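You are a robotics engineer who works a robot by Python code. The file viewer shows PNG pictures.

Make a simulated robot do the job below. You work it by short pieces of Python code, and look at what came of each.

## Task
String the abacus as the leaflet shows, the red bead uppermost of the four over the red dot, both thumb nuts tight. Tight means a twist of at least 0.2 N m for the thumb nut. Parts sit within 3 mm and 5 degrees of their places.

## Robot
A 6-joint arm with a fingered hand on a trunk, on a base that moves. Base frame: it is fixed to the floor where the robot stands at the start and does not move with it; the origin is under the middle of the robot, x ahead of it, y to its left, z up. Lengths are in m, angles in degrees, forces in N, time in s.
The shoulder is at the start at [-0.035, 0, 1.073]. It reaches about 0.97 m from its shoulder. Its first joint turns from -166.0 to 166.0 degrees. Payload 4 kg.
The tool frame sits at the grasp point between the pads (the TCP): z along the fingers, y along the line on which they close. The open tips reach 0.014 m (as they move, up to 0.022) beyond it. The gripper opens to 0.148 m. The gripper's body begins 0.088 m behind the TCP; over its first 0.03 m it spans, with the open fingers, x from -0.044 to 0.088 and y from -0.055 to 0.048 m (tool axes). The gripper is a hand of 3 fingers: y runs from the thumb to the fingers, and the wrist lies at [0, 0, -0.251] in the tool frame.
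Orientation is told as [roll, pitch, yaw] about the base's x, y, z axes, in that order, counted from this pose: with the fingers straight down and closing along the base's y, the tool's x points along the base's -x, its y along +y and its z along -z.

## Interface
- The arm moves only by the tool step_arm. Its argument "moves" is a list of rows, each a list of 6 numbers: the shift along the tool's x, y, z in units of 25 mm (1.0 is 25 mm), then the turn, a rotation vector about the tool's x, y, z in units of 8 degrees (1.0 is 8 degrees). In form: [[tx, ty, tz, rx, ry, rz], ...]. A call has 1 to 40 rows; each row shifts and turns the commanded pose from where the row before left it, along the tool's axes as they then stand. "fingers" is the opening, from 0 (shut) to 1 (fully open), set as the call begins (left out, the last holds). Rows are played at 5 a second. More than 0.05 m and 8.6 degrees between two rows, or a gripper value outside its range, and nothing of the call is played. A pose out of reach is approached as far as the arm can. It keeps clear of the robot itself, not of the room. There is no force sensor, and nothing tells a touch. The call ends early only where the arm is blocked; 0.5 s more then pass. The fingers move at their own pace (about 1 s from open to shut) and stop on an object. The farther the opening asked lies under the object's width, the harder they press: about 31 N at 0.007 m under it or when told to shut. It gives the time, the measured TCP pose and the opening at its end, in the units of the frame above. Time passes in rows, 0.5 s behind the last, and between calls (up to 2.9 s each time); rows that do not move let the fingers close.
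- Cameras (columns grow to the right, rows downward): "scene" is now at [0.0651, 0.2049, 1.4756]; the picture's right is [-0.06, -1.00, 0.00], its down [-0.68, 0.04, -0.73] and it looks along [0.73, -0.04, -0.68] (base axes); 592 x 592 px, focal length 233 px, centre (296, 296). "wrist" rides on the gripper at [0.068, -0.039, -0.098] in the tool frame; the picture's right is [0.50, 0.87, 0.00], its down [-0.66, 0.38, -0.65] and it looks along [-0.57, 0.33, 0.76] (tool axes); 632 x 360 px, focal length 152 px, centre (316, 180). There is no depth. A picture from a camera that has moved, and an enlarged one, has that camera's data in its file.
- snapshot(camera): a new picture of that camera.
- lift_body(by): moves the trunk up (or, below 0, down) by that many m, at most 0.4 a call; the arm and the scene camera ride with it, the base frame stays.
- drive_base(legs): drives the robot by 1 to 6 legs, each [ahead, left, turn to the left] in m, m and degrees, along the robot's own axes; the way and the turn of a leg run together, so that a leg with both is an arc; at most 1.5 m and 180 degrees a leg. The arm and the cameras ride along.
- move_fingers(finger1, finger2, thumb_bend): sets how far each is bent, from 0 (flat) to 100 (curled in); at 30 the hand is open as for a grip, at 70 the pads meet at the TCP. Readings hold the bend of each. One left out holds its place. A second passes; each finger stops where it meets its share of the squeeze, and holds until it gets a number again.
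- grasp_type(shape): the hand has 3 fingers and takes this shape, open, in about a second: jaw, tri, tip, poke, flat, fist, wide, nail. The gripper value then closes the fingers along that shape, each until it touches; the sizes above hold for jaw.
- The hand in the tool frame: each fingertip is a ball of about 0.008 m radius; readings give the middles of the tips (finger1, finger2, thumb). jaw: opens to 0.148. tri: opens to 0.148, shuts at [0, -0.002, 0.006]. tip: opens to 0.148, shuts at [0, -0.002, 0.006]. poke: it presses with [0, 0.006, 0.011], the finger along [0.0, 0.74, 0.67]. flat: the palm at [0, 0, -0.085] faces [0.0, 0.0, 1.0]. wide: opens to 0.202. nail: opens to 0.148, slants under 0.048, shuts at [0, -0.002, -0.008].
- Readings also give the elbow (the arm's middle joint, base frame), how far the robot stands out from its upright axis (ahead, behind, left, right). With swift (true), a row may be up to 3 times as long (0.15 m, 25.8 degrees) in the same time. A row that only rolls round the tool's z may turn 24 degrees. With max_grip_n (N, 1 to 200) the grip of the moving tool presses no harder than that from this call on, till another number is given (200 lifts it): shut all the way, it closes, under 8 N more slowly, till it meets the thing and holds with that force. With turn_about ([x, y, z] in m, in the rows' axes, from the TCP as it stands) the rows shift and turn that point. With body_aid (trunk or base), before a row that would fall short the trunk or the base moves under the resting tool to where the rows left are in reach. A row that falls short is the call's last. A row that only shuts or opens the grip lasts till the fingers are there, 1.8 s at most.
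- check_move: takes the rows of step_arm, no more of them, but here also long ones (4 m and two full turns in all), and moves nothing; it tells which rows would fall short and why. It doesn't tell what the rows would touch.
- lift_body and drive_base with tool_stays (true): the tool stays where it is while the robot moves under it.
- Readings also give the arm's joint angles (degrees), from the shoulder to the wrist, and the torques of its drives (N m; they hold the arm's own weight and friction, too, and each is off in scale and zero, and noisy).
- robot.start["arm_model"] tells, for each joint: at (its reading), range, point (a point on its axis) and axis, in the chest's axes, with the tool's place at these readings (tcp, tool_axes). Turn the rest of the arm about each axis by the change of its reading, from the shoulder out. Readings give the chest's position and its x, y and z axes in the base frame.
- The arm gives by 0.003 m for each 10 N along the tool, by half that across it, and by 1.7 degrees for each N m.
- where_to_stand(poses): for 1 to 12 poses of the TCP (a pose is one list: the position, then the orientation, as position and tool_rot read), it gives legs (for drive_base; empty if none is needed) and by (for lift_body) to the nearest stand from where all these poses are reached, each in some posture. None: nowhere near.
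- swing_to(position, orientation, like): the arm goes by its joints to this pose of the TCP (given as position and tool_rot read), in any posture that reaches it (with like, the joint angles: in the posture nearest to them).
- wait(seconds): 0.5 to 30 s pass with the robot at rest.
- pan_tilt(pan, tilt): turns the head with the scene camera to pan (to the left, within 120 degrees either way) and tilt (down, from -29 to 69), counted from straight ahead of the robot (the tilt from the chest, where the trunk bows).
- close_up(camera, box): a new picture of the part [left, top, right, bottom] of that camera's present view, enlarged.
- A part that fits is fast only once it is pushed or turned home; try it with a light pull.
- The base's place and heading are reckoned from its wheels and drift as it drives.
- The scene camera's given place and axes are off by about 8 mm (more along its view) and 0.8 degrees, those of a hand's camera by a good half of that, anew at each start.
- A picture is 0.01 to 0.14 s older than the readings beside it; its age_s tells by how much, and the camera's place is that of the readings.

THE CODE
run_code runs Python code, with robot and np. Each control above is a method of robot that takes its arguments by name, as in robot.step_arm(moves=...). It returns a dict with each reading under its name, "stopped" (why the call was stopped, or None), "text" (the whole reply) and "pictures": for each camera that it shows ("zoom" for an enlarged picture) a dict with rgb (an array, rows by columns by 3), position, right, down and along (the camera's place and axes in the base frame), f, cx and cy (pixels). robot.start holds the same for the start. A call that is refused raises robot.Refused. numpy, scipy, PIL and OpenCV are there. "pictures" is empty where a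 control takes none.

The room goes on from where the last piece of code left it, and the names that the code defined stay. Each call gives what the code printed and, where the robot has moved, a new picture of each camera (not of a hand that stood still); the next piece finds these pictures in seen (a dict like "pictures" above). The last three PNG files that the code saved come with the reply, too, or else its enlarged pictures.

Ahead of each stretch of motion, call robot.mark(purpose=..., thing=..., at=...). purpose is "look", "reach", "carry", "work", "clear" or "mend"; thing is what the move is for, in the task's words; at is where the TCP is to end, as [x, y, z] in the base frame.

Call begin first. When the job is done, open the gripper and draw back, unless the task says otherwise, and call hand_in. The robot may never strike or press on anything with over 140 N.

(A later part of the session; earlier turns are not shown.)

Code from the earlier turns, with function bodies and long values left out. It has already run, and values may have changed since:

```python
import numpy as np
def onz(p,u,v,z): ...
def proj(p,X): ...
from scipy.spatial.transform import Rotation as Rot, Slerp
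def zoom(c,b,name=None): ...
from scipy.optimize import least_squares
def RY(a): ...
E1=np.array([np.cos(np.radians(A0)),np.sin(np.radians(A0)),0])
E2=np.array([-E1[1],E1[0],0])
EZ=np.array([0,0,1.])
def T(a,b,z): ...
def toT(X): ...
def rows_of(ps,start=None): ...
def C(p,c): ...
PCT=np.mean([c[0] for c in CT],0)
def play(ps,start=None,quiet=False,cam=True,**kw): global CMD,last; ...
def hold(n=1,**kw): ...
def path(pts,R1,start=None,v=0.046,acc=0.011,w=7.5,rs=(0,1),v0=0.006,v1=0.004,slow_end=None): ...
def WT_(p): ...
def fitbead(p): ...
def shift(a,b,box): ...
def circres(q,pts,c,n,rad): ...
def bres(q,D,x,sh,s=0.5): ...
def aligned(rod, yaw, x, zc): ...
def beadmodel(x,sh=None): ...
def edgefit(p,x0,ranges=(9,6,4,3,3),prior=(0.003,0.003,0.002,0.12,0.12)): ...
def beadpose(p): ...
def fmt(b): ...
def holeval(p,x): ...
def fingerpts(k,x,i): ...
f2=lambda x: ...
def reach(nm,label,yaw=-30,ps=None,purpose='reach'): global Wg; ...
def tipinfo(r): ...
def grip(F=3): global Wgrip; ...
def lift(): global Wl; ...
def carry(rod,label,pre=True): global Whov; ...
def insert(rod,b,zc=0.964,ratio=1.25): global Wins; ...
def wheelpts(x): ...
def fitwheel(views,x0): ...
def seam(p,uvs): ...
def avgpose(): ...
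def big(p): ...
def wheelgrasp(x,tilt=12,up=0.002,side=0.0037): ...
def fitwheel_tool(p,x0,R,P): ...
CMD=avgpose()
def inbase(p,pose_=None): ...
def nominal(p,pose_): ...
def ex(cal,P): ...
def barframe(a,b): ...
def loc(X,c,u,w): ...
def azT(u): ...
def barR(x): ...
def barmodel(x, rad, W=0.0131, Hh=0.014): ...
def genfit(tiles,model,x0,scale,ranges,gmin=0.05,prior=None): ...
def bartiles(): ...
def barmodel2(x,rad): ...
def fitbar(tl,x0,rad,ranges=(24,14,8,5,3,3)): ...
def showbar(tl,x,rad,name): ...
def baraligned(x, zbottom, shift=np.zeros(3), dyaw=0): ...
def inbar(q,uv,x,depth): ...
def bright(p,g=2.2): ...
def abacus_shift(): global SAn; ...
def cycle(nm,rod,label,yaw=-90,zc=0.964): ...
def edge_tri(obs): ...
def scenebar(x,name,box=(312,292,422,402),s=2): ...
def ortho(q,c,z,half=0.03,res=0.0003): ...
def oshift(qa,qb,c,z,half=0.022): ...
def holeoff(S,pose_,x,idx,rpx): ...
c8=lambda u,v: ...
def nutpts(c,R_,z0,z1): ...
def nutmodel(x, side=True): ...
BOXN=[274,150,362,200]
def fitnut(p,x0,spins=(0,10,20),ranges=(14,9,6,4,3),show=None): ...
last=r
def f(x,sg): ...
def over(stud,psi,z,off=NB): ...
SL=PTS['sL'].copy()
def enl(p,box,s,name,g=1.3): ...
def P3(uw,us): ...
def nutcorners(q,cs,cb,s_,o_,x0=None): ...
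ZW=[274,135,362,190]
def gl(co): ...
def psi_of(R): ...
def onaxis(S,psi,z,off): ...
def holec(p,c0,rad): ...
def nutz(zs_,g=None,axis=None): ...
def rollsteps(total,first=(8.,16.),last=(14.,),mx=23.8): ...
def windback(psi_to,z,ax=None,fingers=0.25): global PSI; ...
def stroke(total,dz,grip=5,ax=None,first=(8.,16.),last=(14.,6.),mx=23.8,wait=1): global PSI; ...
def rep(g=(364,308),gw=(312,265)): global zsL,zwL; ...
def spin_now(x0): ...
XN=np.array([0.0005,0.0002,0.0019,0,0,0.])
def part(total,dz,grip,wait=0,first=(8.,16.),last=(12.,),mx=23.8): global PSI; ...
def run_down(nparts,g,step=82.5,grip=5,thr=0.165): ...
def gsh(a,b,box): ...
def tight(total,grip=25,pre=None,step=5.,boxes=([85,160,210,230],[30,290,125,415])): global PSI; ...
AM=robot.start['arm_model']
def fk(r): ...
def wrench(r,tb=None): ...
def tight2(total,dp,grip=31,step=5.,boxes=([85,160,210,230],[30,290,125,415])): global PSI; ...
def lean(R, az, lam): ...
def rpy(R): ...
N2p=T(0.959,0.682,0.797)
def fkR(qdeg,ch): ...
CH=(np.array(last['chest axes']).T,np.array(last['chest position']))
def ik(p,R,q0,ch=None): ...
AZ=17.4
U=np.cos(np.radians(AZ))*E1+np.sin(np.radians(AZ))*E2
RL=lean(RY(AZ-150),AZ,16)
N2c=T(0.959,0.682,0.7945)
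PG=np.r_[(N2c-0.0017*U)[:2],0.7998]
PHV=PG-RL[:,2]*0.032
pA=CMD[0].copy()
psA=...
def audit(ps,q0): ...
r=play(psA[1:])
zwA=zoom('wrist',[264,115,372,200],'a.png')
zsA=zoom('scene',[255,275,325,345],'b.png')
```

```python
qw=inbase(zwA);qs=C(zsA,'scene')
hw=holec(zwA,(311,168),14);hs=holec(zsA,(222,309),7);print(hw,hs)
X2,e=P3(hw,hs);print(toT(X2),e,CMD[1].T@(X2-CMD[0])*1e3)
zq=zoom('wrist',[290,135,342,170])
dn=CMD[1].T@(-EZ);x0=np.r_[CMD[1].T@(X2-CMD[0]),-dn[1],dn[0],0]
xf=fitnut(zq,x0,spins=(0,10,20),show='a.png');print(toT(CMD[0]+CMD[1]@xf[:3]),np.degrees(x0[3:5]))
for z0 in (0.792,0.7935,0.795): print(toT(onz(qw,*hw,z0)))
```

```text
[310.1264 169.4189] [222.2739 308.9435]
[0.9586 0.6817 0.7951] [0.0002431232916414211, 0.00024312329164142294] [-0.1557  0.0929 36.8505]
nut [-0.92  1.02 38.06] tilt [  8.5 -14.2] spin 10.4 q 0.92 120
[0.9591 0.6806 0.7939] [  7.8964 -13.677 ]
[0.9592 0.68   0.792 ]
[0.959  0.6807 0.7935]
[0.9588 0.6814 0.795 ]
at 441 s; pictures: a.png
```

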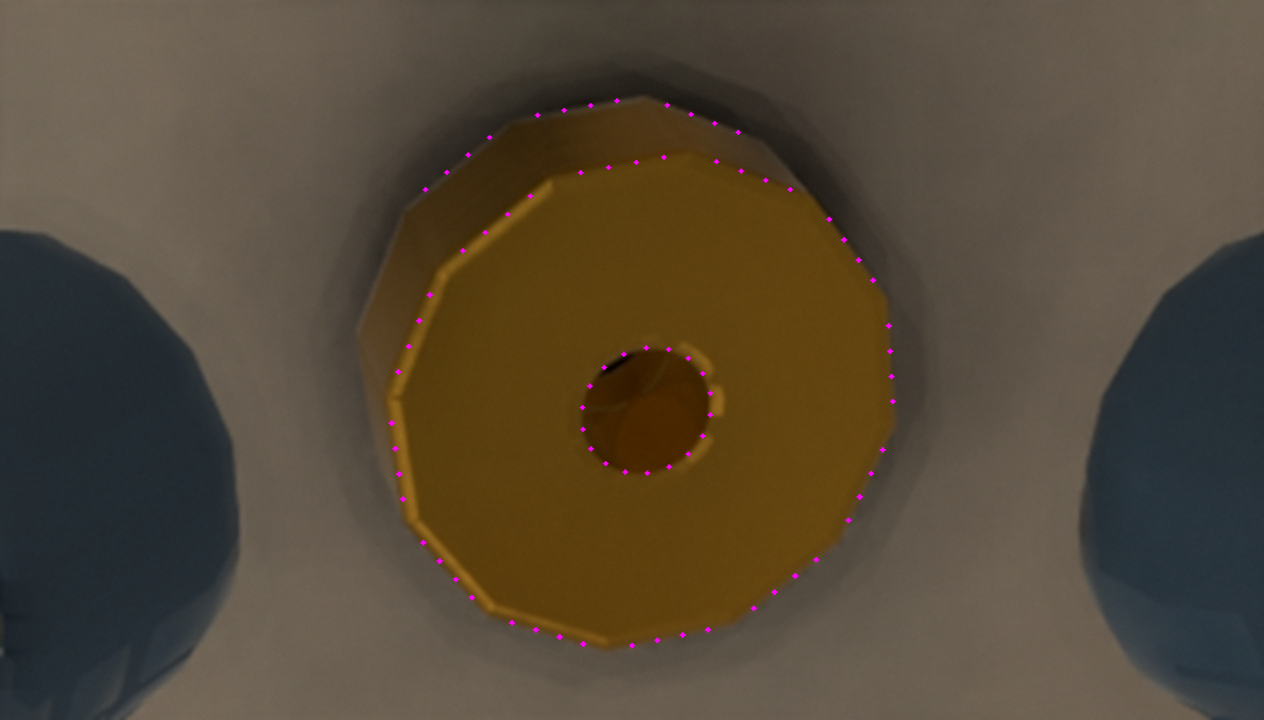

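```python
PG=np.r_[(T(0.9588,0.6812,0)-0.0017*U)[:2],0.7997]
r=play(path([PG],RL,v=0.012,acc=0.004,v1=0.002,slow_end=(0.004,0.003)))
print(r['joint angles'],toT(r['elbow']),r['joint torques'])
zwB=zoom('wrist',[264,135,372,205],'a.png')
xf=fitnut(zwB,np.r_[0,0,0.005,x0[3:5],0],spins=(10,));print(toT(CMD[0]+CMD[1]@xf[:3]))
if np.linalg.norm(xf[:2])<0.004 and not r['stopped']:
    r=play([CMD,(PG-[0,0,0.001],RL)],fingers=0,max_grip_n=4)
    print(r['joint angles'],toT(r['elbow']),r['joint torques'],r['fingertips'])
    zwC=zoom('wrist',BOXN,'b.png');xg=fitnut(zwC,xf,spins=(0,));print(toT(CMD[0]+CMD[1]@xg[:3]))
```

```text
t 442.3 pos [0.8021, 0.8603, 0.8011] T [0.9587 0.6814 0.8011] rot [8.3, 13.7, -120.3] open 0.0395 bend [59.0, 59.0, 59.0] stop None
   res [[1.34, 1.04, 1.4, -0.16, -0.06, -0.32], [0.88, -0.32, 1.56, -0.03, 0.03, -0.3]]
[-16.8, 65.2, 0.0, 37.4, -3.5, 52.2, 61.5] [0.5746 0.558  1.1366] [-1.85, -38.84, -0.11, -6.33, -0.06, -0.54, 0.08]
nut [-0.42  0.91  6.  ] tilt [  8.1 -14.1] spin 10.4 q 0.98 120
[0.9591 0.6803 0.794 ]
t 443.8 pos [0.8022, 0.8605, 0.8016] T [0.9588 0.6816 0.8016] rot [8.3, 14.0, -120.4] open 0.0128 bend [65.0, 65.0, 67.0] stop None
   res [[1.44, 1.24, 2.9, 0.1, -0.21, -0.42], [0.46, 1.21, 2.27, 0.01, -0.09, -0.42]]
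[-16.8, 65.1, 0.0, 37.6, -3.5, 51.9, 61.5] [0.5763 0.5624 1.1366] [-1.52, -35.33, -0.2, -5.34, -0.02, -0.32, 0.09] [[0.0142, 0.0081, 0.0066], [-0.0151, 0.0089, 0.0058], [0.0003, -0.0139, 0.0061]]
nut [ 7.33 -2.89 -5.9 ] tilt [  8.3 -14.7] spin 2.5 q 0.73 51
[0.9583 0.6875 0.8057]
at 444 s; pictures: scene, wrist, a.png, b.png
```

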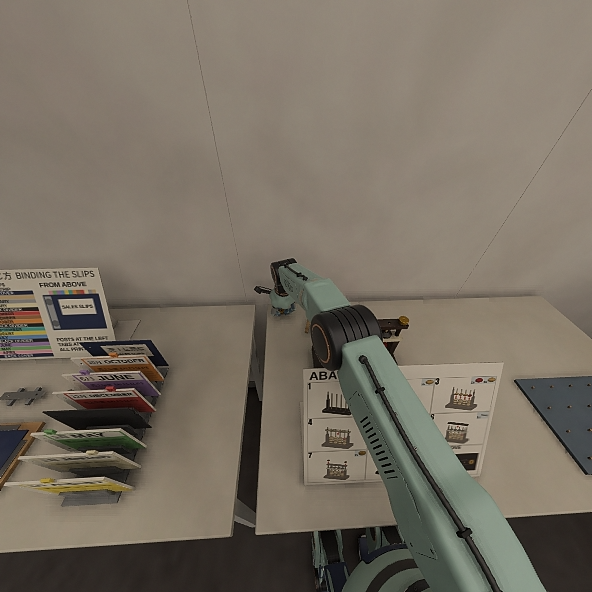

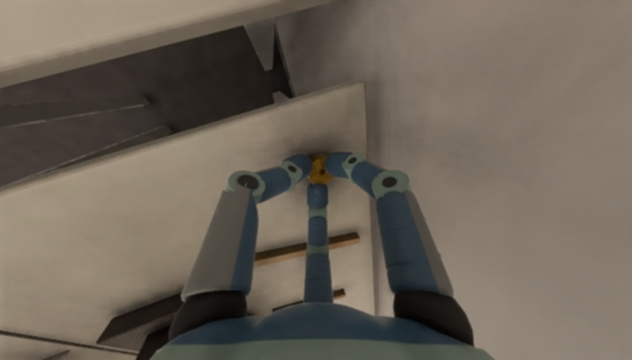

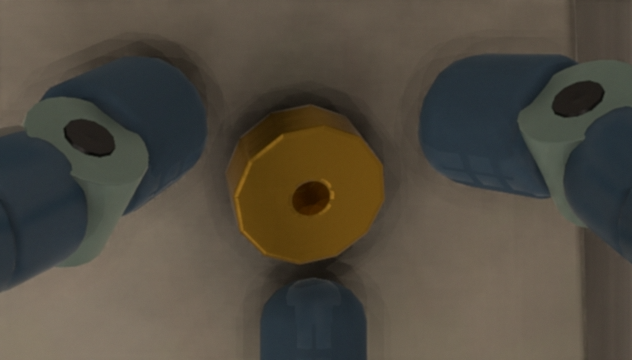

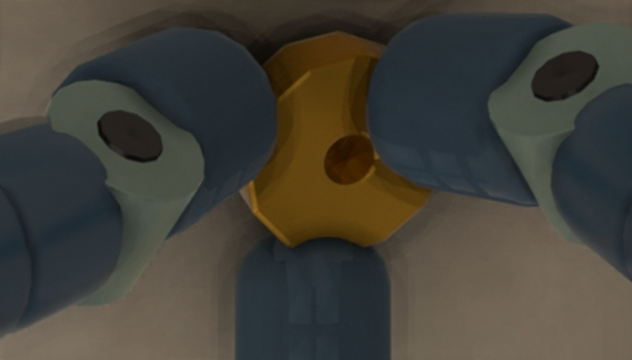

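```python
pS=CMD[0].copy();pE=T(0.880,0.672,pS[2]);dS=(pE-pS)/np.linalg.norm(pE-pS)
robot.mark(purpose='work',thing='slide the left thumb nut into reach',at=[float(x) for x in pE])
h0=holec(zwC,(348,159),24);print(h0)
r=play(path([pS+dS*0.02],RL,v=0.006,acc=0.002,v0=0.002,v1=0.004))
print(r['joint torques'],r['fingertips'])
zwD=zoom('wrist',BOXN,'b.png');h1=holec(zwD,(348,159),24);print(h1)
```

```text
[353.795 156.711]
t 445.3 pos [0.7837, 0.8536, 0.8016] T [0.9393 0.6786 0.8016] rot [8.3, 13.9, -120.2] open 0.0135 bend [65.0, 64.0, 67.0] stop None
   res [[1.96, 0.53, 2.9, 0.01, -0.16, -0.22], [0.41, 1.27, 2.55, 0.12, -0.1, -0.24]]
[-1.16, -33.4, 0.08, -4.91, 0.1, 0.4, 0.04] [[0.0152, 0.0083, 0.0061], [-0.0151, 0.0089, 0.0058], [0.0003, -0.0139, 0.0061]]
[355.0684 155.9961]
at 445 s; pictures: scene, wrist, b.png
```

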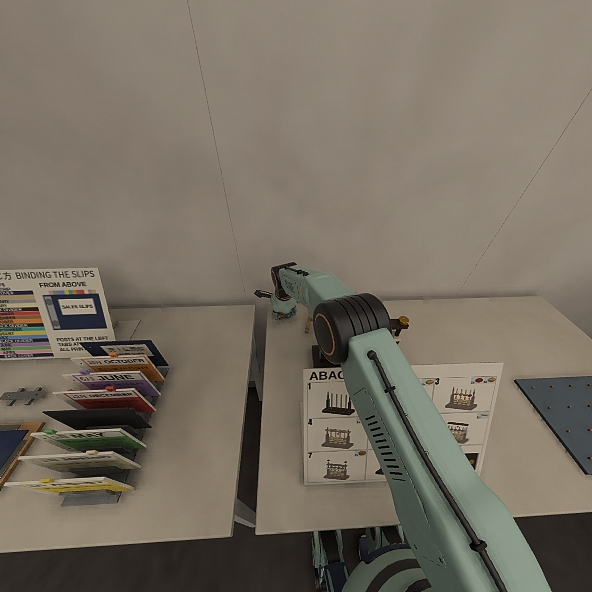

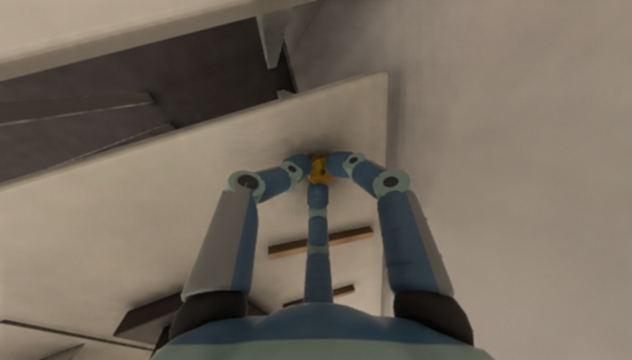

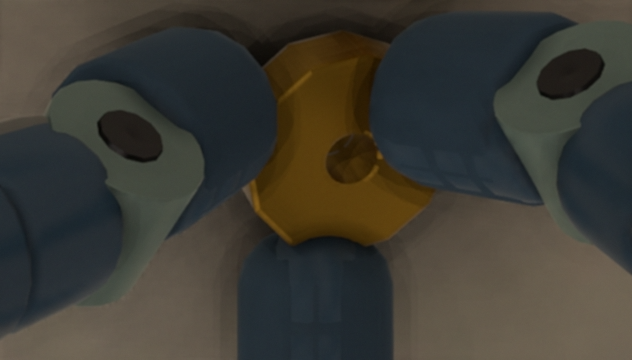

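```python
pE=T(0.874,0.671,pS[2])
r=play(path([pE],RL,v=0.010,acc=0.002,v0=0.003,v1=0.003))
print(r['joint torques'],r['fingertips'],toT(r['elbow']))
zwD=zoom('wrist',BOXN,'b.png');h1=holec(zwD,(348,159),24);print(h1)
qw=inbase(zwD);print([toT(onz(qw,351,157,z0)) for z0 in(0.792,0.794)])
```

```text
t 447.3 pos [0.7231, 0.8335, 0.8025] T [0.8759 0.6711 0.8025] rot [8.3, 14.0, -120.2] open 0.0136 bend [65.0, 64.0, 67.0] stop None
   res [[1.87, 0.46, 3.8, 0.1, -0.21, -0.22], [-0.58, 0.99, 1.41, 0.07, -0.13, -0.28]]
[-1.65, -29.82, -0.05, -4.45, 0.08, 0.44, 0.04] [[0.0145, 0.0093, 0.0066], [-0.015, 0.0093, 0.0066], [0.0007, -0.0132, 0.0062]] [0.5436 0.552  1.24  ]
[358.3783 157.3997]
[array([0.8814, 0.67  , 0.792 ]), array([0.8811, 0.6713, 0.794 ])]
at 447 s; pictures: scene, wrist, b.png
```

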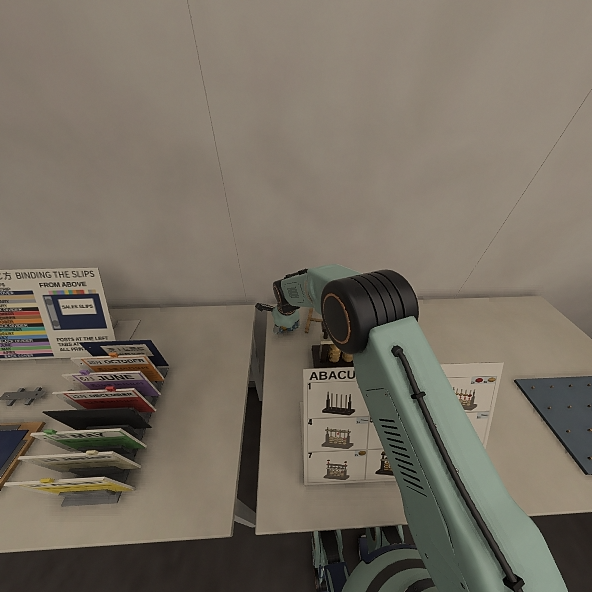

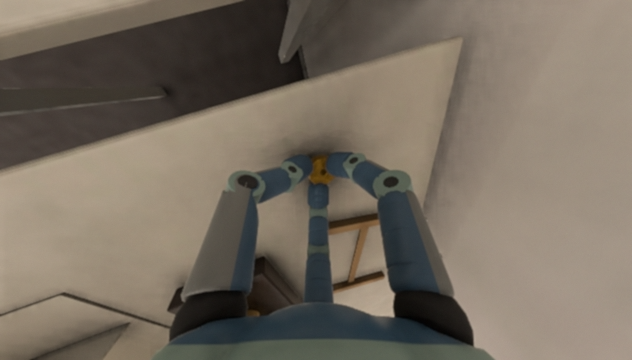

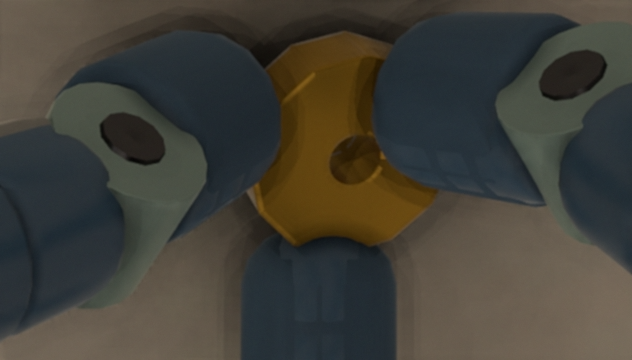

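```python
PSI=-105.;pU=T(0.883,0.672,0.8005)
robot.mark(purpose='reach',thing='left thumb nut',at=[float(x) for x in T(0.883,0.672,0.797)])
Ra,Rb=CMD[1],RY(PSI);rv=Rot.from_matrix(Rb@Ra.T).as_rotvec();pa=CMD[0]+[0,0,0.004]
ps=[(pa,Ra)]+[(pa+(pU-pa)*u,Rot.from_rotvec(rv*u).as_matrix()@Ra) for u in(0.10,0.32,0.57,0.82,1.0)]
audit(ps,last['joint angles'])
r=play(ps,fingers=0.34)
print(r['joint angles'],r['joint torques'],r['fingertips'],toT(r['elbow']))
zwE=zoom('wrist',[264,135,372,205],'a.png');zsE=zoom('scene',[265,295,310,340],'b.png')
```

```text
[0.874 0.671 0.803] d 0.622 arm z over leaflet 1.235 over abacus 1.116 J [-18.  74.  65.] cam [0.864 0.739 0.909] 0.0
[0.875 0.671 0.802] d 0.630 arm z over leaflet 1.231 over abacus 1.121 J [-18.  71.  61.] cam [0.864 0.74  0.908] 0.0
[0.877 0.671 0.802] d 0.646 arm z over leaflet 1.220 over abacus 1.129 J [-18.  66.  54.] cam [0.864 0.743 0.906] 0.0
[0.879 0.672 0.801] d 0.666 arm z over leaflet 1.202 over abacus 1.132 J [-18.  58.  46.] cam [0.864 0.745 0.904] 0.0
[0.881 0.672 0.801] d 0.686 arm z over leaflet 1.175 over abacus 1.129 J [-18.  50.  39.] cam [0.863 0.747 0.901] 0.0
[0.883 0.672 0.8  ] d 0.700 arm z over leaflet 1.151 over abacus 1.122 J [-18.  42.  35.] cam [0.863 0.748 0.9  ] 0.0
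t 449.0 pos [0.73, 0.8357, 0.8025] T [0.8831 0.6718 0.8025] rot [-0.1, -0.1, -93.9] open 0.0496 bend [56.0, 56.0, 57.0] stop None
   res [[0.16, -0.13, 2.0, -0.09, 0.11, -0.5], [0.1, 0.25, 1.41, -0.09, 0.12, -0.47]]
[-17.9, 62.7, 0.0, 40.9, -3.2, 67.3, 35.0] [-1.42, -36.34, -0.11, -6.34, 0.09, -0.01, 0.07] [[0.0288, 0.0169, 0.0059], [-0.0288, 0.017, 0.006], [-0.0005, -0.0326, 0.0064]] [0.5699 0.5625 1.1543]
at 449 s; pictures: scene, wrist, a.png, b.png
```

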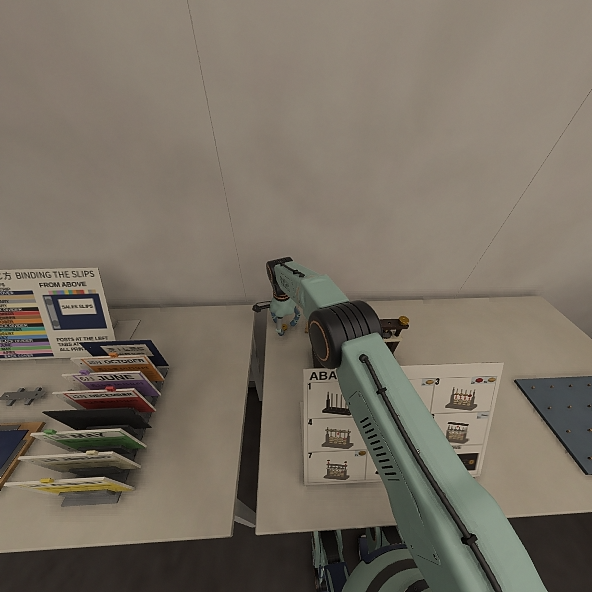

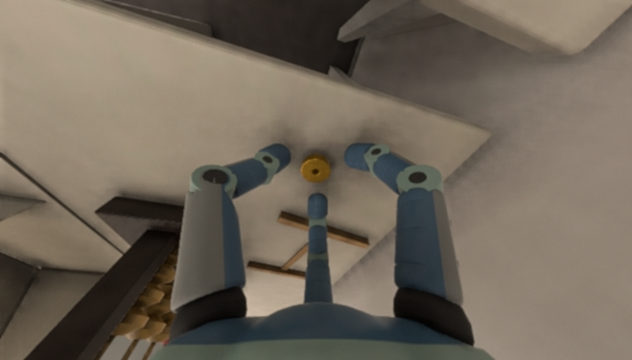

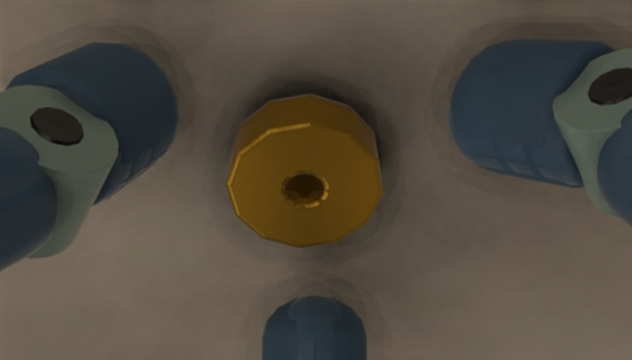

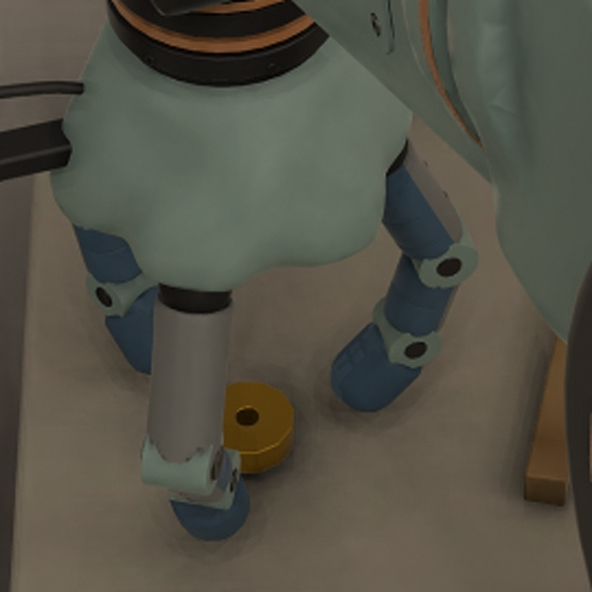

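```python
qw=inbase(zwE);qs=C(zsE,'scene')
hw=holec(zwE,(304,188),19);hs=np.array([247.5,416.5]);print(hw)
X3,e=P3(hw,hs);print(toT(X3),e,CMD[1].T@(X3-CMD[0])*1e3)
zq=zoom('wrist',BOXN)
xf=fitnut(zq,np.r_[CMD[1].T@(X3-CMD[0]),0,0,0],spins=(0,10,20),show='a.png');print(toT(CMD[0]+CMD[1]@xf[:3]))
```

```text
[303.028 188.311]
[0.8818 0.6728 0.7938] [6.497708679364832e-05, 6.497708679366133e-05] [ 0.4715 -1.4119  6.7124]
nut [-0.19 -0.52  7.12] tilt [ 1.4 -0.1] spin 5.1 q 0.83 120
[0.8824 0.672  0.7934]
at 449 s; pictures: a.png
```

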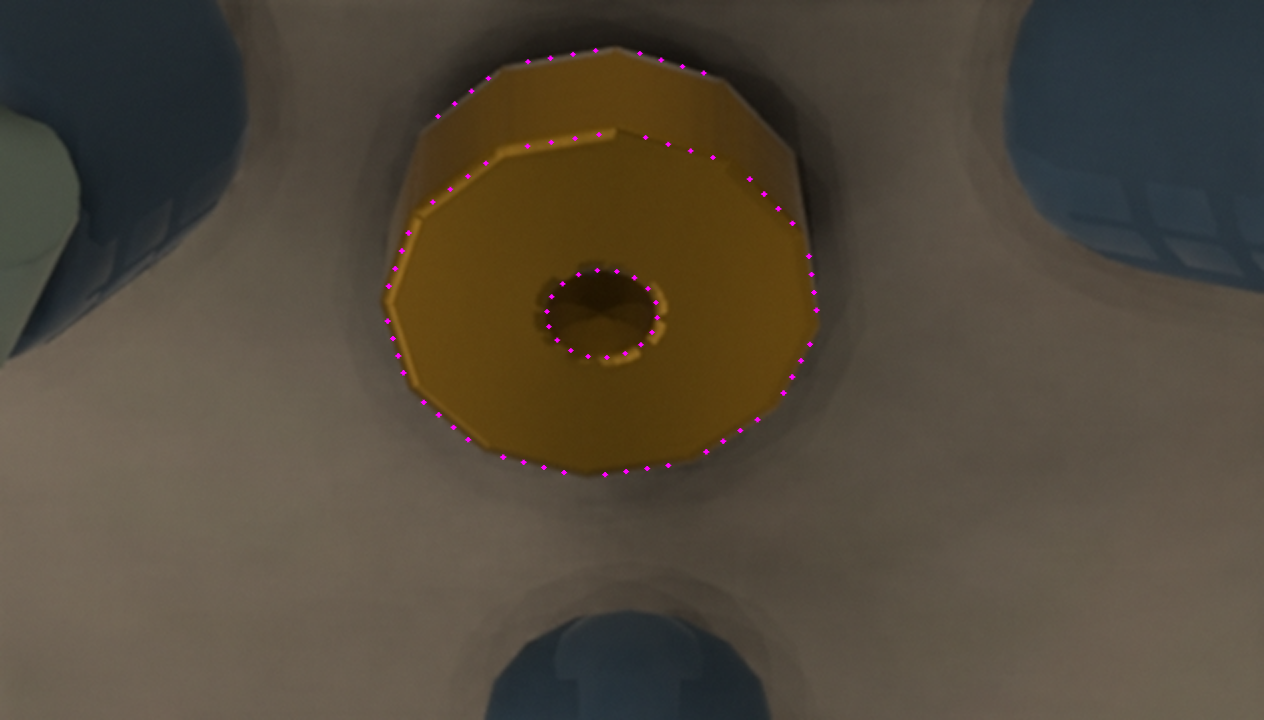

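```python
PSI=-95.;pg=T(0.8821,0.6724,0.7956);pa=CMD[0].copy()
r=play([(pa+(pg-pa)*0.55,RY(-99.5)),(pa+(pg-pa)*0.9,RY(-96)),(pg,RY(PSI))],fingers=0.25)
print(r['joint torques'])
r=hold(1,fingers=0,max_grip_n=5)
print(r['joint torques'],r['fingertips'])
zq=zoom('wrist',BOXN,'a.png');xf=fitnut(zq,XN,spins=(5,15,25))
if 0.017<r['opening']<0.027 and abs(xf[2]-0.002)<0.0025:
    robot.mark(purpose='carry',thing='left thumb nut onto the left stud',at=[float(x) for x in np.r_[SL[:2],0.998]])
    r=play([(pg+[0,0,z],RY(PSI)) for z in(0.003,0.009,0.015)])
    print(r['joint torques'],r['fingertips'])
    zq=zoom('wrist',BOXN,'b.png');xf=fitnut(zq,xf,spins=(0,))
```

```text
t 450.0 pos [0.7305, 0.8368, 0.7983] T [0.8838 0.6728 0.7983] rot [-0.1, -0.2, -83.7] open 0.036 bend [61.0, 61.0, 60.0] stop None
   res [[1.62, 0.76, 2.7, -0.21, 0.08, -0.3], [0.68, -0.06, 1.42, -0.18, 0.19, -0.21]]
[-1.47, -37.74, -0.18, -6.36, 0.04, 0.02, 0.05]
t 451.1 pos [0.7305, 0.8369, 0.7983] T [0.8839 0.6729 0.7983] rot [-0.1, -0.2, -83.8] open 0.0225 bend [64.0, 64.0, 64.0] stop None
   res [[1.62, 0.86, 2.7, -0.21, 0.08, -0.4], [0.7, -0.11, 1.42, -0.18, 0.19, -0.28]]
[-1.72, -37.26, -0.17, -6.32, -0.03, -0.15, 0.05] [[0.017, 0.0106, 0.0054], [-0.0169, 0.0103, 0.0058], [0.0003, -0.0179, 0.0052]]
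nut [0.29 2.11 2.45] tilt [ 1.  -0.4] spin 11.3 q 0.89 82
t 452.1 pos [0.7311, 0.8363, 0.8127] T [0.8843 0.6722 0.8127] rot [-0.1, -0.2, -83.8] open 0.0217 bend [64.0, 64.0, 65.0] stop None
   res [[2.22, 0.26, 2.1, -0.21, 0.08, -0.4], [0.51, 2.05, 1.07, -0.07, 0.22, -0.32]]
[-1.81, -37.03, -0.31, -6.86, 0.0, 0.09, 0.09] [[0.017, 0.0106, 0.0054], [-0.0169, 0.0103, 0.0058], [0.0, -0.0173, 0.0067]]
nut [0.77 2.5  1.93] tilt [0.4 1.8] spin 11.1 q 0.86 84
at 452 s; pictures: scene, wrist, a.png, b.png
```

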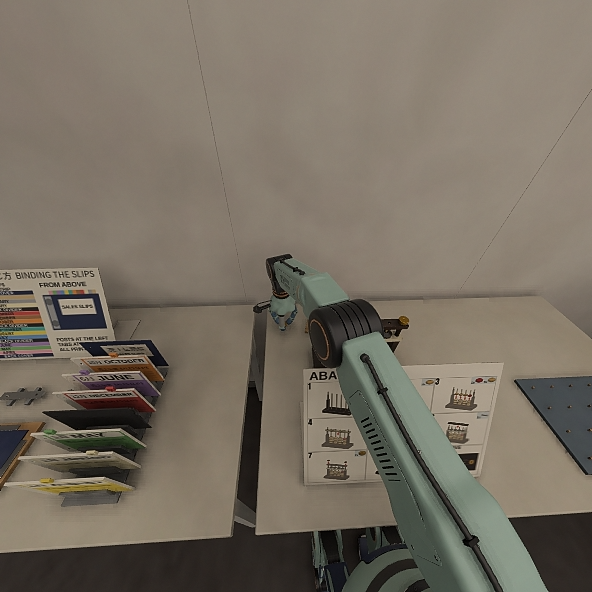

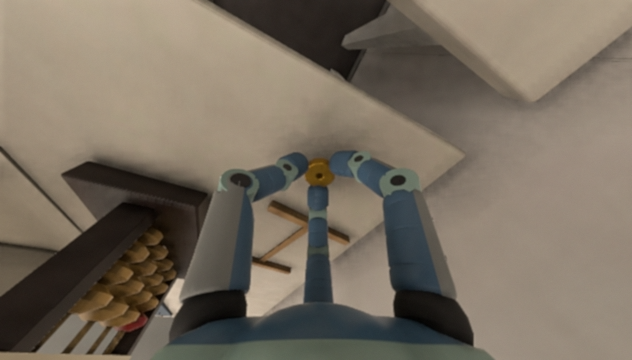

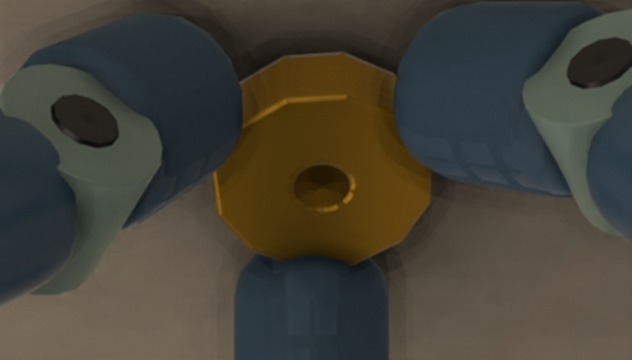

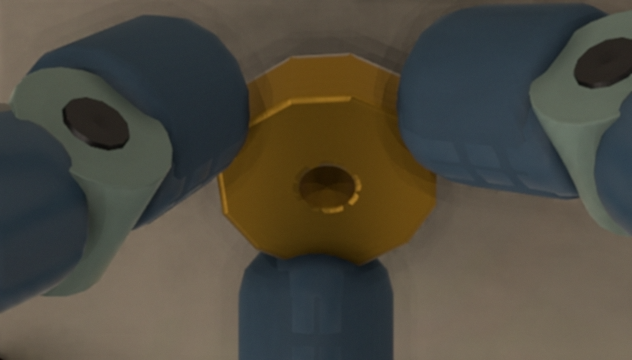

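```python
NB=np.array([0.0006,0.0023,0.0145])
pH,RH=onaxis(SL+T(-0.0004,0,0),85,1.030,NB)
# the turn is over 180 degrees, so the yaw is laid on by hand
def path_yaw(pts,psi0,psi1,rs=(0,1),n=None,**kw):
    base=path(pts,RY(psi0+np.sign(psi1-psi0)*min(abs(psi1-psi0),179)),rs=rs,w=7.9*min(abs(psi1-psi0),179)/abs(psi1-psi0),**kw)
    tot=min(abs(psi1-psi0),179);out=[]
    for p,R in base:
        a=np.degrees(np.linalg.norm(Rot.from_matrix(R@RY(psi0).T).as_rotvec()));out.append((p,RY(psi0+(psi1-psi0)*a/tot)))
    return out
ps=path_yaw([(T(0.872,0.668,0.86),0.03,0.04),(T(0.800,0.618,1.05),0.07,0.05),pH],PSI,85,rs=(0,0.95),v=0.04,acc=0.009)
audit(ps,last['joint angles'])
rw=np.array(rows_of(ps));print(len(ps),np.abs(rw[:,5]).max()*8)
print(robot.check_move(moves=rows_of(ps))['text'])
```

```text
[0.88  0.672 0.821] d 0.696 arm z over leaflet 1.168 over abacus 1.139 J [-18.  44.  19.] cam [0.84  0.739 0.92 ] 0.0
[0.877 0.67  0.834] d 0.694 arm z over leaflet 1.181 over abacus 1.150 J [-18.  46.  11.] cam [0.828 0.732 0.934] 0.0
[0.874 0.669 0.848] d 0.690 arm z over leaflet 1.194 over abacus 1.162 J [-18.  47.   4.] cam [0.817 0.723 0.947] 0.0
[0.87  0.666 0.861] d 0.687 arm z over leaflet 1.208 over abacus 1.173 J [-18.  49.  -4.] cam [0.807 0.713 0.961] 0.0
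[0.866 0.664 0.874] d 0.683 arm z over leaflet 1.220 over abacus 1.184 J [-18.  51. -12.] cam [0.797 0.701 0.974] 0.0
[0.862 0.661 0.887] d 0.679 arm z over leaflet 1.231 over abacus 1.194 J [-18.  53. -20.] cam [0.788 0.688 0.987] 0.0
[0.857 0.657 0.9  ] d 0.675 arm z over leaflet 1.243 over abacus 1.205 J [-18.  55. -28.] cam [0.78  0.675 0.999] 0.0
[0.852 0.654 0.913] d 0.671 arm z over leaflet 1.254 over abacus 1.215 J [-18.  56. -36.] cam [0.774 0.661 1.012] 0.0
[0.847 0.651 0.926] d 0.667 arm z over leaflet 1.265 over abacus 1.224 J [-18.  58. -44.] cam [0.769 0.647 1.025] 0.0
[0.842 0.647 0.938] d 0.663 arm z over leaflet 1.275 over abacus 1.234 J [-18.  59. -52.] cam [0.765 0.633 1.038] 0.0
[0.838 0.644 0.951] d 0.660 arm z over leaflet 1.285 over abacus 1.244 J [-18.  61. -60.] cam [0.763 0.619 1.05 ] 0.0
[0.833 0.641 0.964] d 0.657 arm z over leaflet 1.294 over abacus 1.253 J [-18.  62. -67.] cam [0.762 0.606 1.063] 0.0
[0.828 0.637 0.976] d 0.655 arm z over leaflet 1.303 over abacus 1.263 J [-17.  63. -75.] cam [0.763 0.593 1.076] 0.0
[0.823 0.634 0.989] d 0.653 arm z over leaflet 1.312 over abacus 1.272 J [-17.  63. -83.] cam [0.764 0.582 1.089] 0.0
[0.818 0.63  1.002] d 0.650 arm z over leaflet 1.322 over abacus 1.281 J [-17.  64. -91.] cam [0.767 0.57  1.101] 0.0
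[0.812 0.625 1.013] d 0.646 arm z over leaflet 1.331 over abacus 1.290 J [-17.  66. -99.] cam [0.769 0.559 1.113] 0.0
[0.804 0.619 1.024] d 0.642 arm z over leaflet 1.341 over abacus 1.298 J [ -17.   67. -108.] cam [0.772 0.548 1.123] 0.0
[0.796 0.612 1.033] d 0.635 arm z over leaflet 1.350 over abacus 1.304 J [ -16.   70. -116.] cam [0.773 0.537 1.132] 0.0
[0.787 0.604 1.039] d 0.627 arm z over leaflet 1.359 over abacus 1.308 J [ -16.   72. -124.] cam [0.774 0.526 1.138] 0.0
[0.777 0.594 1.041] d 0.616 arm z over leaflet 1.366 over abacus 1.308 J [ -15.   75. -132.] cam [0.775 0.516 1.141] 0.0
[0.767 0.584 1.04 ] d 0.605 arm z over leaflet 1.371 over abacus 1.305 J [ -14.   79. -141.] cam [0.776 0.506 1.14 ] 0.0
[0.758 0.575 1.037] d 0.593 arm z over leaflet 1.371 over abacus 1.299 J [ -13.   82. -150.] cam [0.777 0.498 1.137] 0.0
[0.748 0.565 1.035] d 0.581 arm z over leaflet 1.370 over abacus 1.293 J [ -13.   85. -158.] cam [0.777 0.492 1.134] 0.0
[0.739 0.555 1.032] d 0.570 arm z over leaflet 1.368 over abacus 1.286 J [ -12.   88. -162.] cam [0.772 0.484 1.131] 0.0
[0.733 0.549 1.03 ] d 0.563 arm z over leaflet 1.367 over abacus 1.282 J [ -11.   90. -162.] cam [0.766 0.478 1.129] 0.0
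25 7.791382141255153
every row is in reach
fingertips at the last pose, as now bent (base frame): [[0.6, 0.669, 1.026], [0.597, 0.702, 1.026], [0.626, 0.688, 1.026]]
at 452 s; pictures: scene, wrist
```

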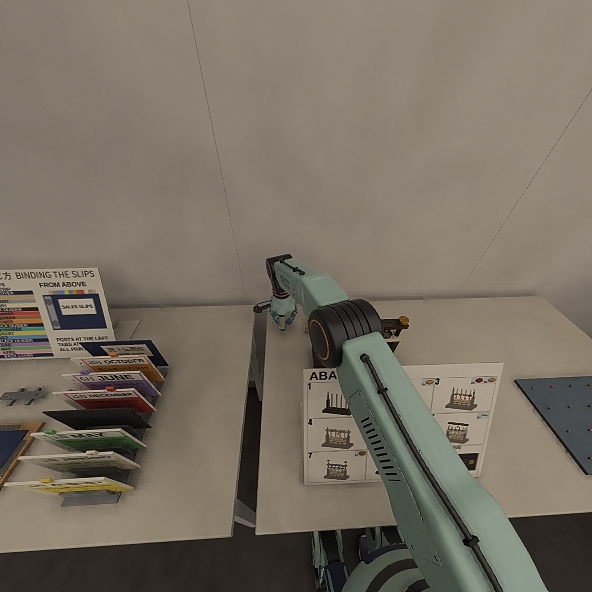

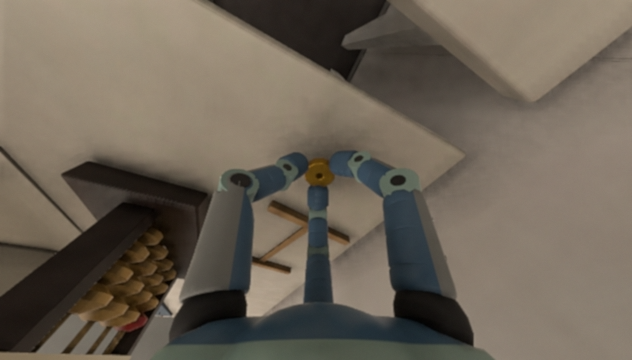

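```python
r=play(ps);PSI=85.
print(r['joint angles'],r['joint torques'],r['fingertips'])
ZSL=[308,295,348,335]
zw2=zoom('wrist',ZW);zs2=zoom('scene',ZSL)
enl(zw2,[190,0,450,360],3,'a.png');enl(zs2,[160,130,440,480],3,'b.png')
```

```text
t 457.6 pos [0.6087, 0.6865, 1.0308] T [0.7343 0.5501 1.0308] rot [0.3, 0.0, 96.2] open 0.0211 bend [63.0, 64.0, 65.0] stop None
   res [[1.19, 1.28, 0.8, -0.03, 0.3, -0.4], [0.06, 1.65, 2.04, 0.15, 0.25, -0.2]]
[-11.1, 16.0, 0.0, 89.5, -1.8, 65.2, -162.4] [-0.98, -25.12, -0.19, -6.12, -0.13, 0.04, 0.07] [[0.0178, 0.0102, 0.0057], [-0.0156, 0.0104, 0.0058], [0.0, -0.0173, 0.0067]]
at 458 s; pictures: scene, wrist, a.png, b.png
```

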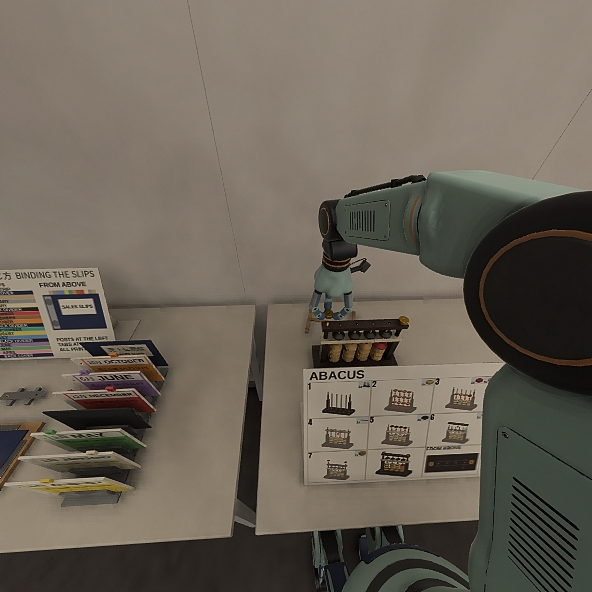

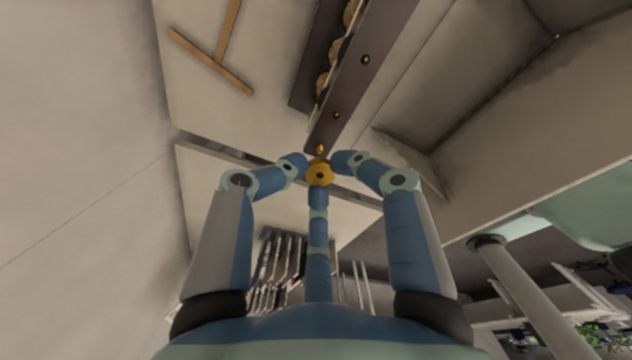

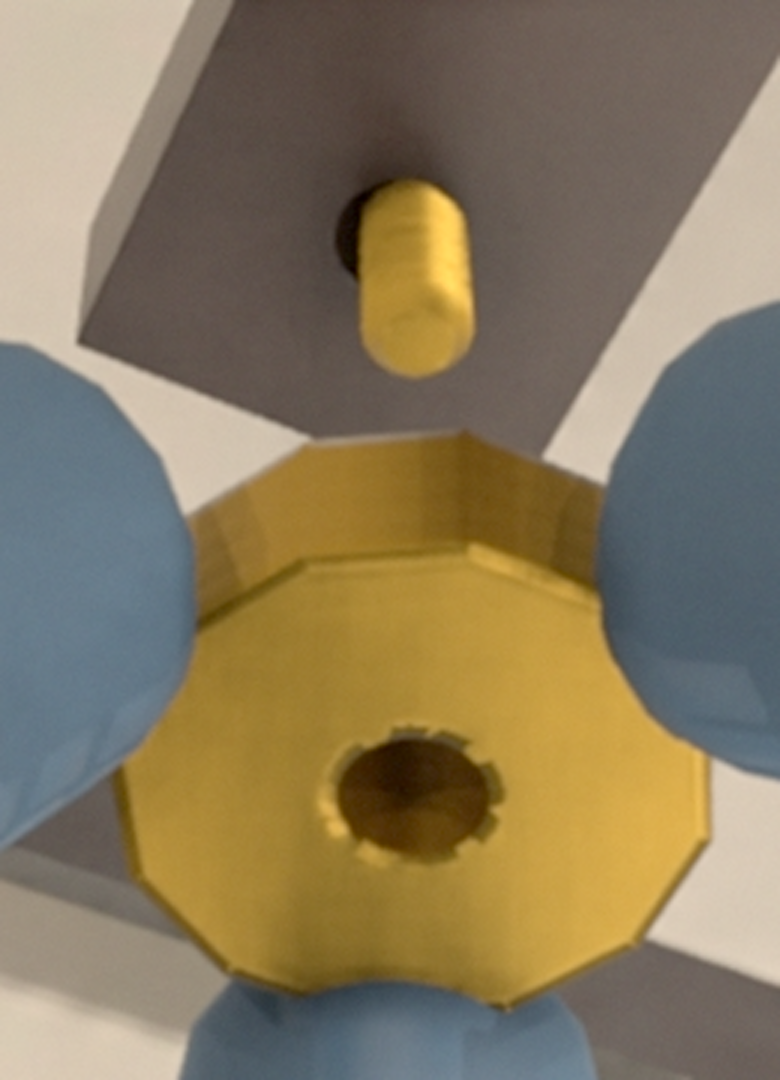

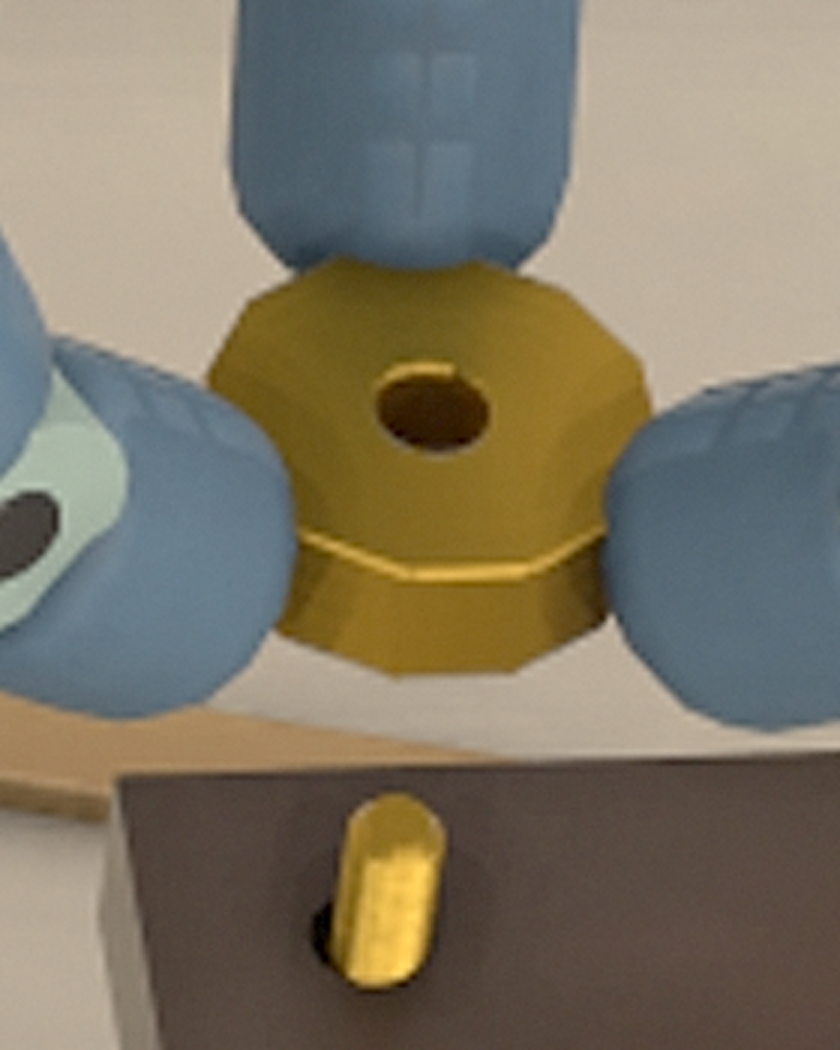

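```python
qw=inbase(zw2);qs=C(zs2,'scene')
S_,e1_=P3(np.array([417,344])/3+[190,0],np.array([396,820])/3+[160,130])
N_,e2_=P3(np.array([414,796])/3+[190,0],np.array([433,410])/3+[160,130])
print('stud',toT(S_),e1_,'nut',toT(N_),e2_,'diff mm',toT(S_-N_)*1e3)
print('nut in tool',CMD[1].T@(N_-CMD[0])*1e3)
xc=nutcorners(WT_(zw2),{0:(303,557),1:(471,542),4:(711,836),5:(639,943),6:(508,1010),8:(229,972),9:(136,878)},{0:(307,445),1:(466,431)},3,[190,0])
print(toT(CMD[0]+CMD[1]@xc[:3]))
for zz in (0.989,0.990,0.991): print(zz,toT(onz(qw,*(np.array([417,344])/3+[190,0]),zz)))
bo=CMD[1]@np.r_[0.0125*xc[4],-0.0125*xc[3],0];print('bottom offset',toT(bo)*1e3)
```

```text
stud [0.7304 0.5482 0.9898] [0.0012987527292550362, 0.0012987527292548822] nut [0.7307 0.5497 1.0267] [0.001283139693485546, 0.001283139693485591] diff mm [ -0.2834  -1.5282 -36.8899]
nut in tool [-0.4465  2.2764  3.2972]
nut [0.7682 2.7864 2.9742] tilt [-0.8743 -0.1821] spin -50.79936975351522 rms 0.5443307228905634
[0.73   0.5485 1.027 ]
0.989 [0.7296 0.5474 0.989 ]
0.99 [0.7298 0.5469 0.99  ]
0.991 [0.7301 0.5464 0.991 ]
bottom offset [-0.1866  0.0562  0.    ]
at 458 s; pictures: none, as the robot has not moved
```

```python
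pa,Ra=CMD
dd=T(-0.00015,-0.00145,0)
p1=pa+dd;p1[2]=1.0005
ps=path([(pa+dd+[0,0,-0.010],0.004,0.004),p1],Ra,v=0.012,acc=0.004,slow_end=(0.008,0.0022),v1=0.002)
r=play(ps)
print(r['joint angles'],r['joint torques'],r['fingertips'])
AXS=T(0.7304,0.5482,0);ZS=[307,303,347,343]
def rep(g,gw=(326,268)):
    global zwL,zsL
    print('psi',PSI,'J',last['joint angles'],'tq',last['joint torques'],last['fingertips'])
    zwL=zoom('wrist',ZW);zsL=zoom('scene',ZS)
    enl(zwL,[170,0,470,360],3,'a.png');enl(zsL,[140,130,480,450],3,'b.png')
    try: print(holec(zwL,gw,27),nutz(zsL,g))
    except Exception as e: print('measure failed',e)
print(holec(zw2,(328,265),27),proj(C(zoom('scene',ZS),'scene'),np.r_[AXS[:2],0.9975]))
rep(tuple(proj(C(zoom('scene',ZS),'scene'),np.r_[AXS[:2],0.9975])))
```

```text
t 459.3 pos [0.6081, 0.686, 1.0031] T [0.7336 0.5497 1.0031] rot [0.3, 0.0, 96.2] open 0.0192 bend [64.0, 64.0, 65.0] stop None
   res [[0.44, 2.23, 2.6, -0.03, 0.3, -0.4], [-0.03, 1.6, 1.0, 0.01, 0.14, -0.25]]
[-10.8, 17.5, 0.0, 92.3, -1.9, 60.9, -162.5] [-1.02, -25.86, -0.08, -6.18, -0.03, -0.05, 0.13] [[0.0171, 0.0099, 0.0059], [-0.0173, 0.01, 0.0067], [-0.0005, -0.0176, 0.0069]]
[329.0566 265.0587] [316.9057 261.169 ]
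psi 85.0 J [-10.8, 17.5, 0.0, 92.3, -1.9, 60.9, -162.5] tq [-1.02, -25.86, -0.08, -6.18, -0.03, -0.05, 0.13] [[0.0171, 0.0099, 0.0059], [-0.0173, 0.01, 0.0067], [-0.0005, -0.0176, 0.0069]]
[324.9625 265.2814] (np.float64(0.9971478972058054), 0.001259673282176219, array([309.8469, 261.2924]))
at 459 s; pictures: scene, wrist, a.png, b.png
```

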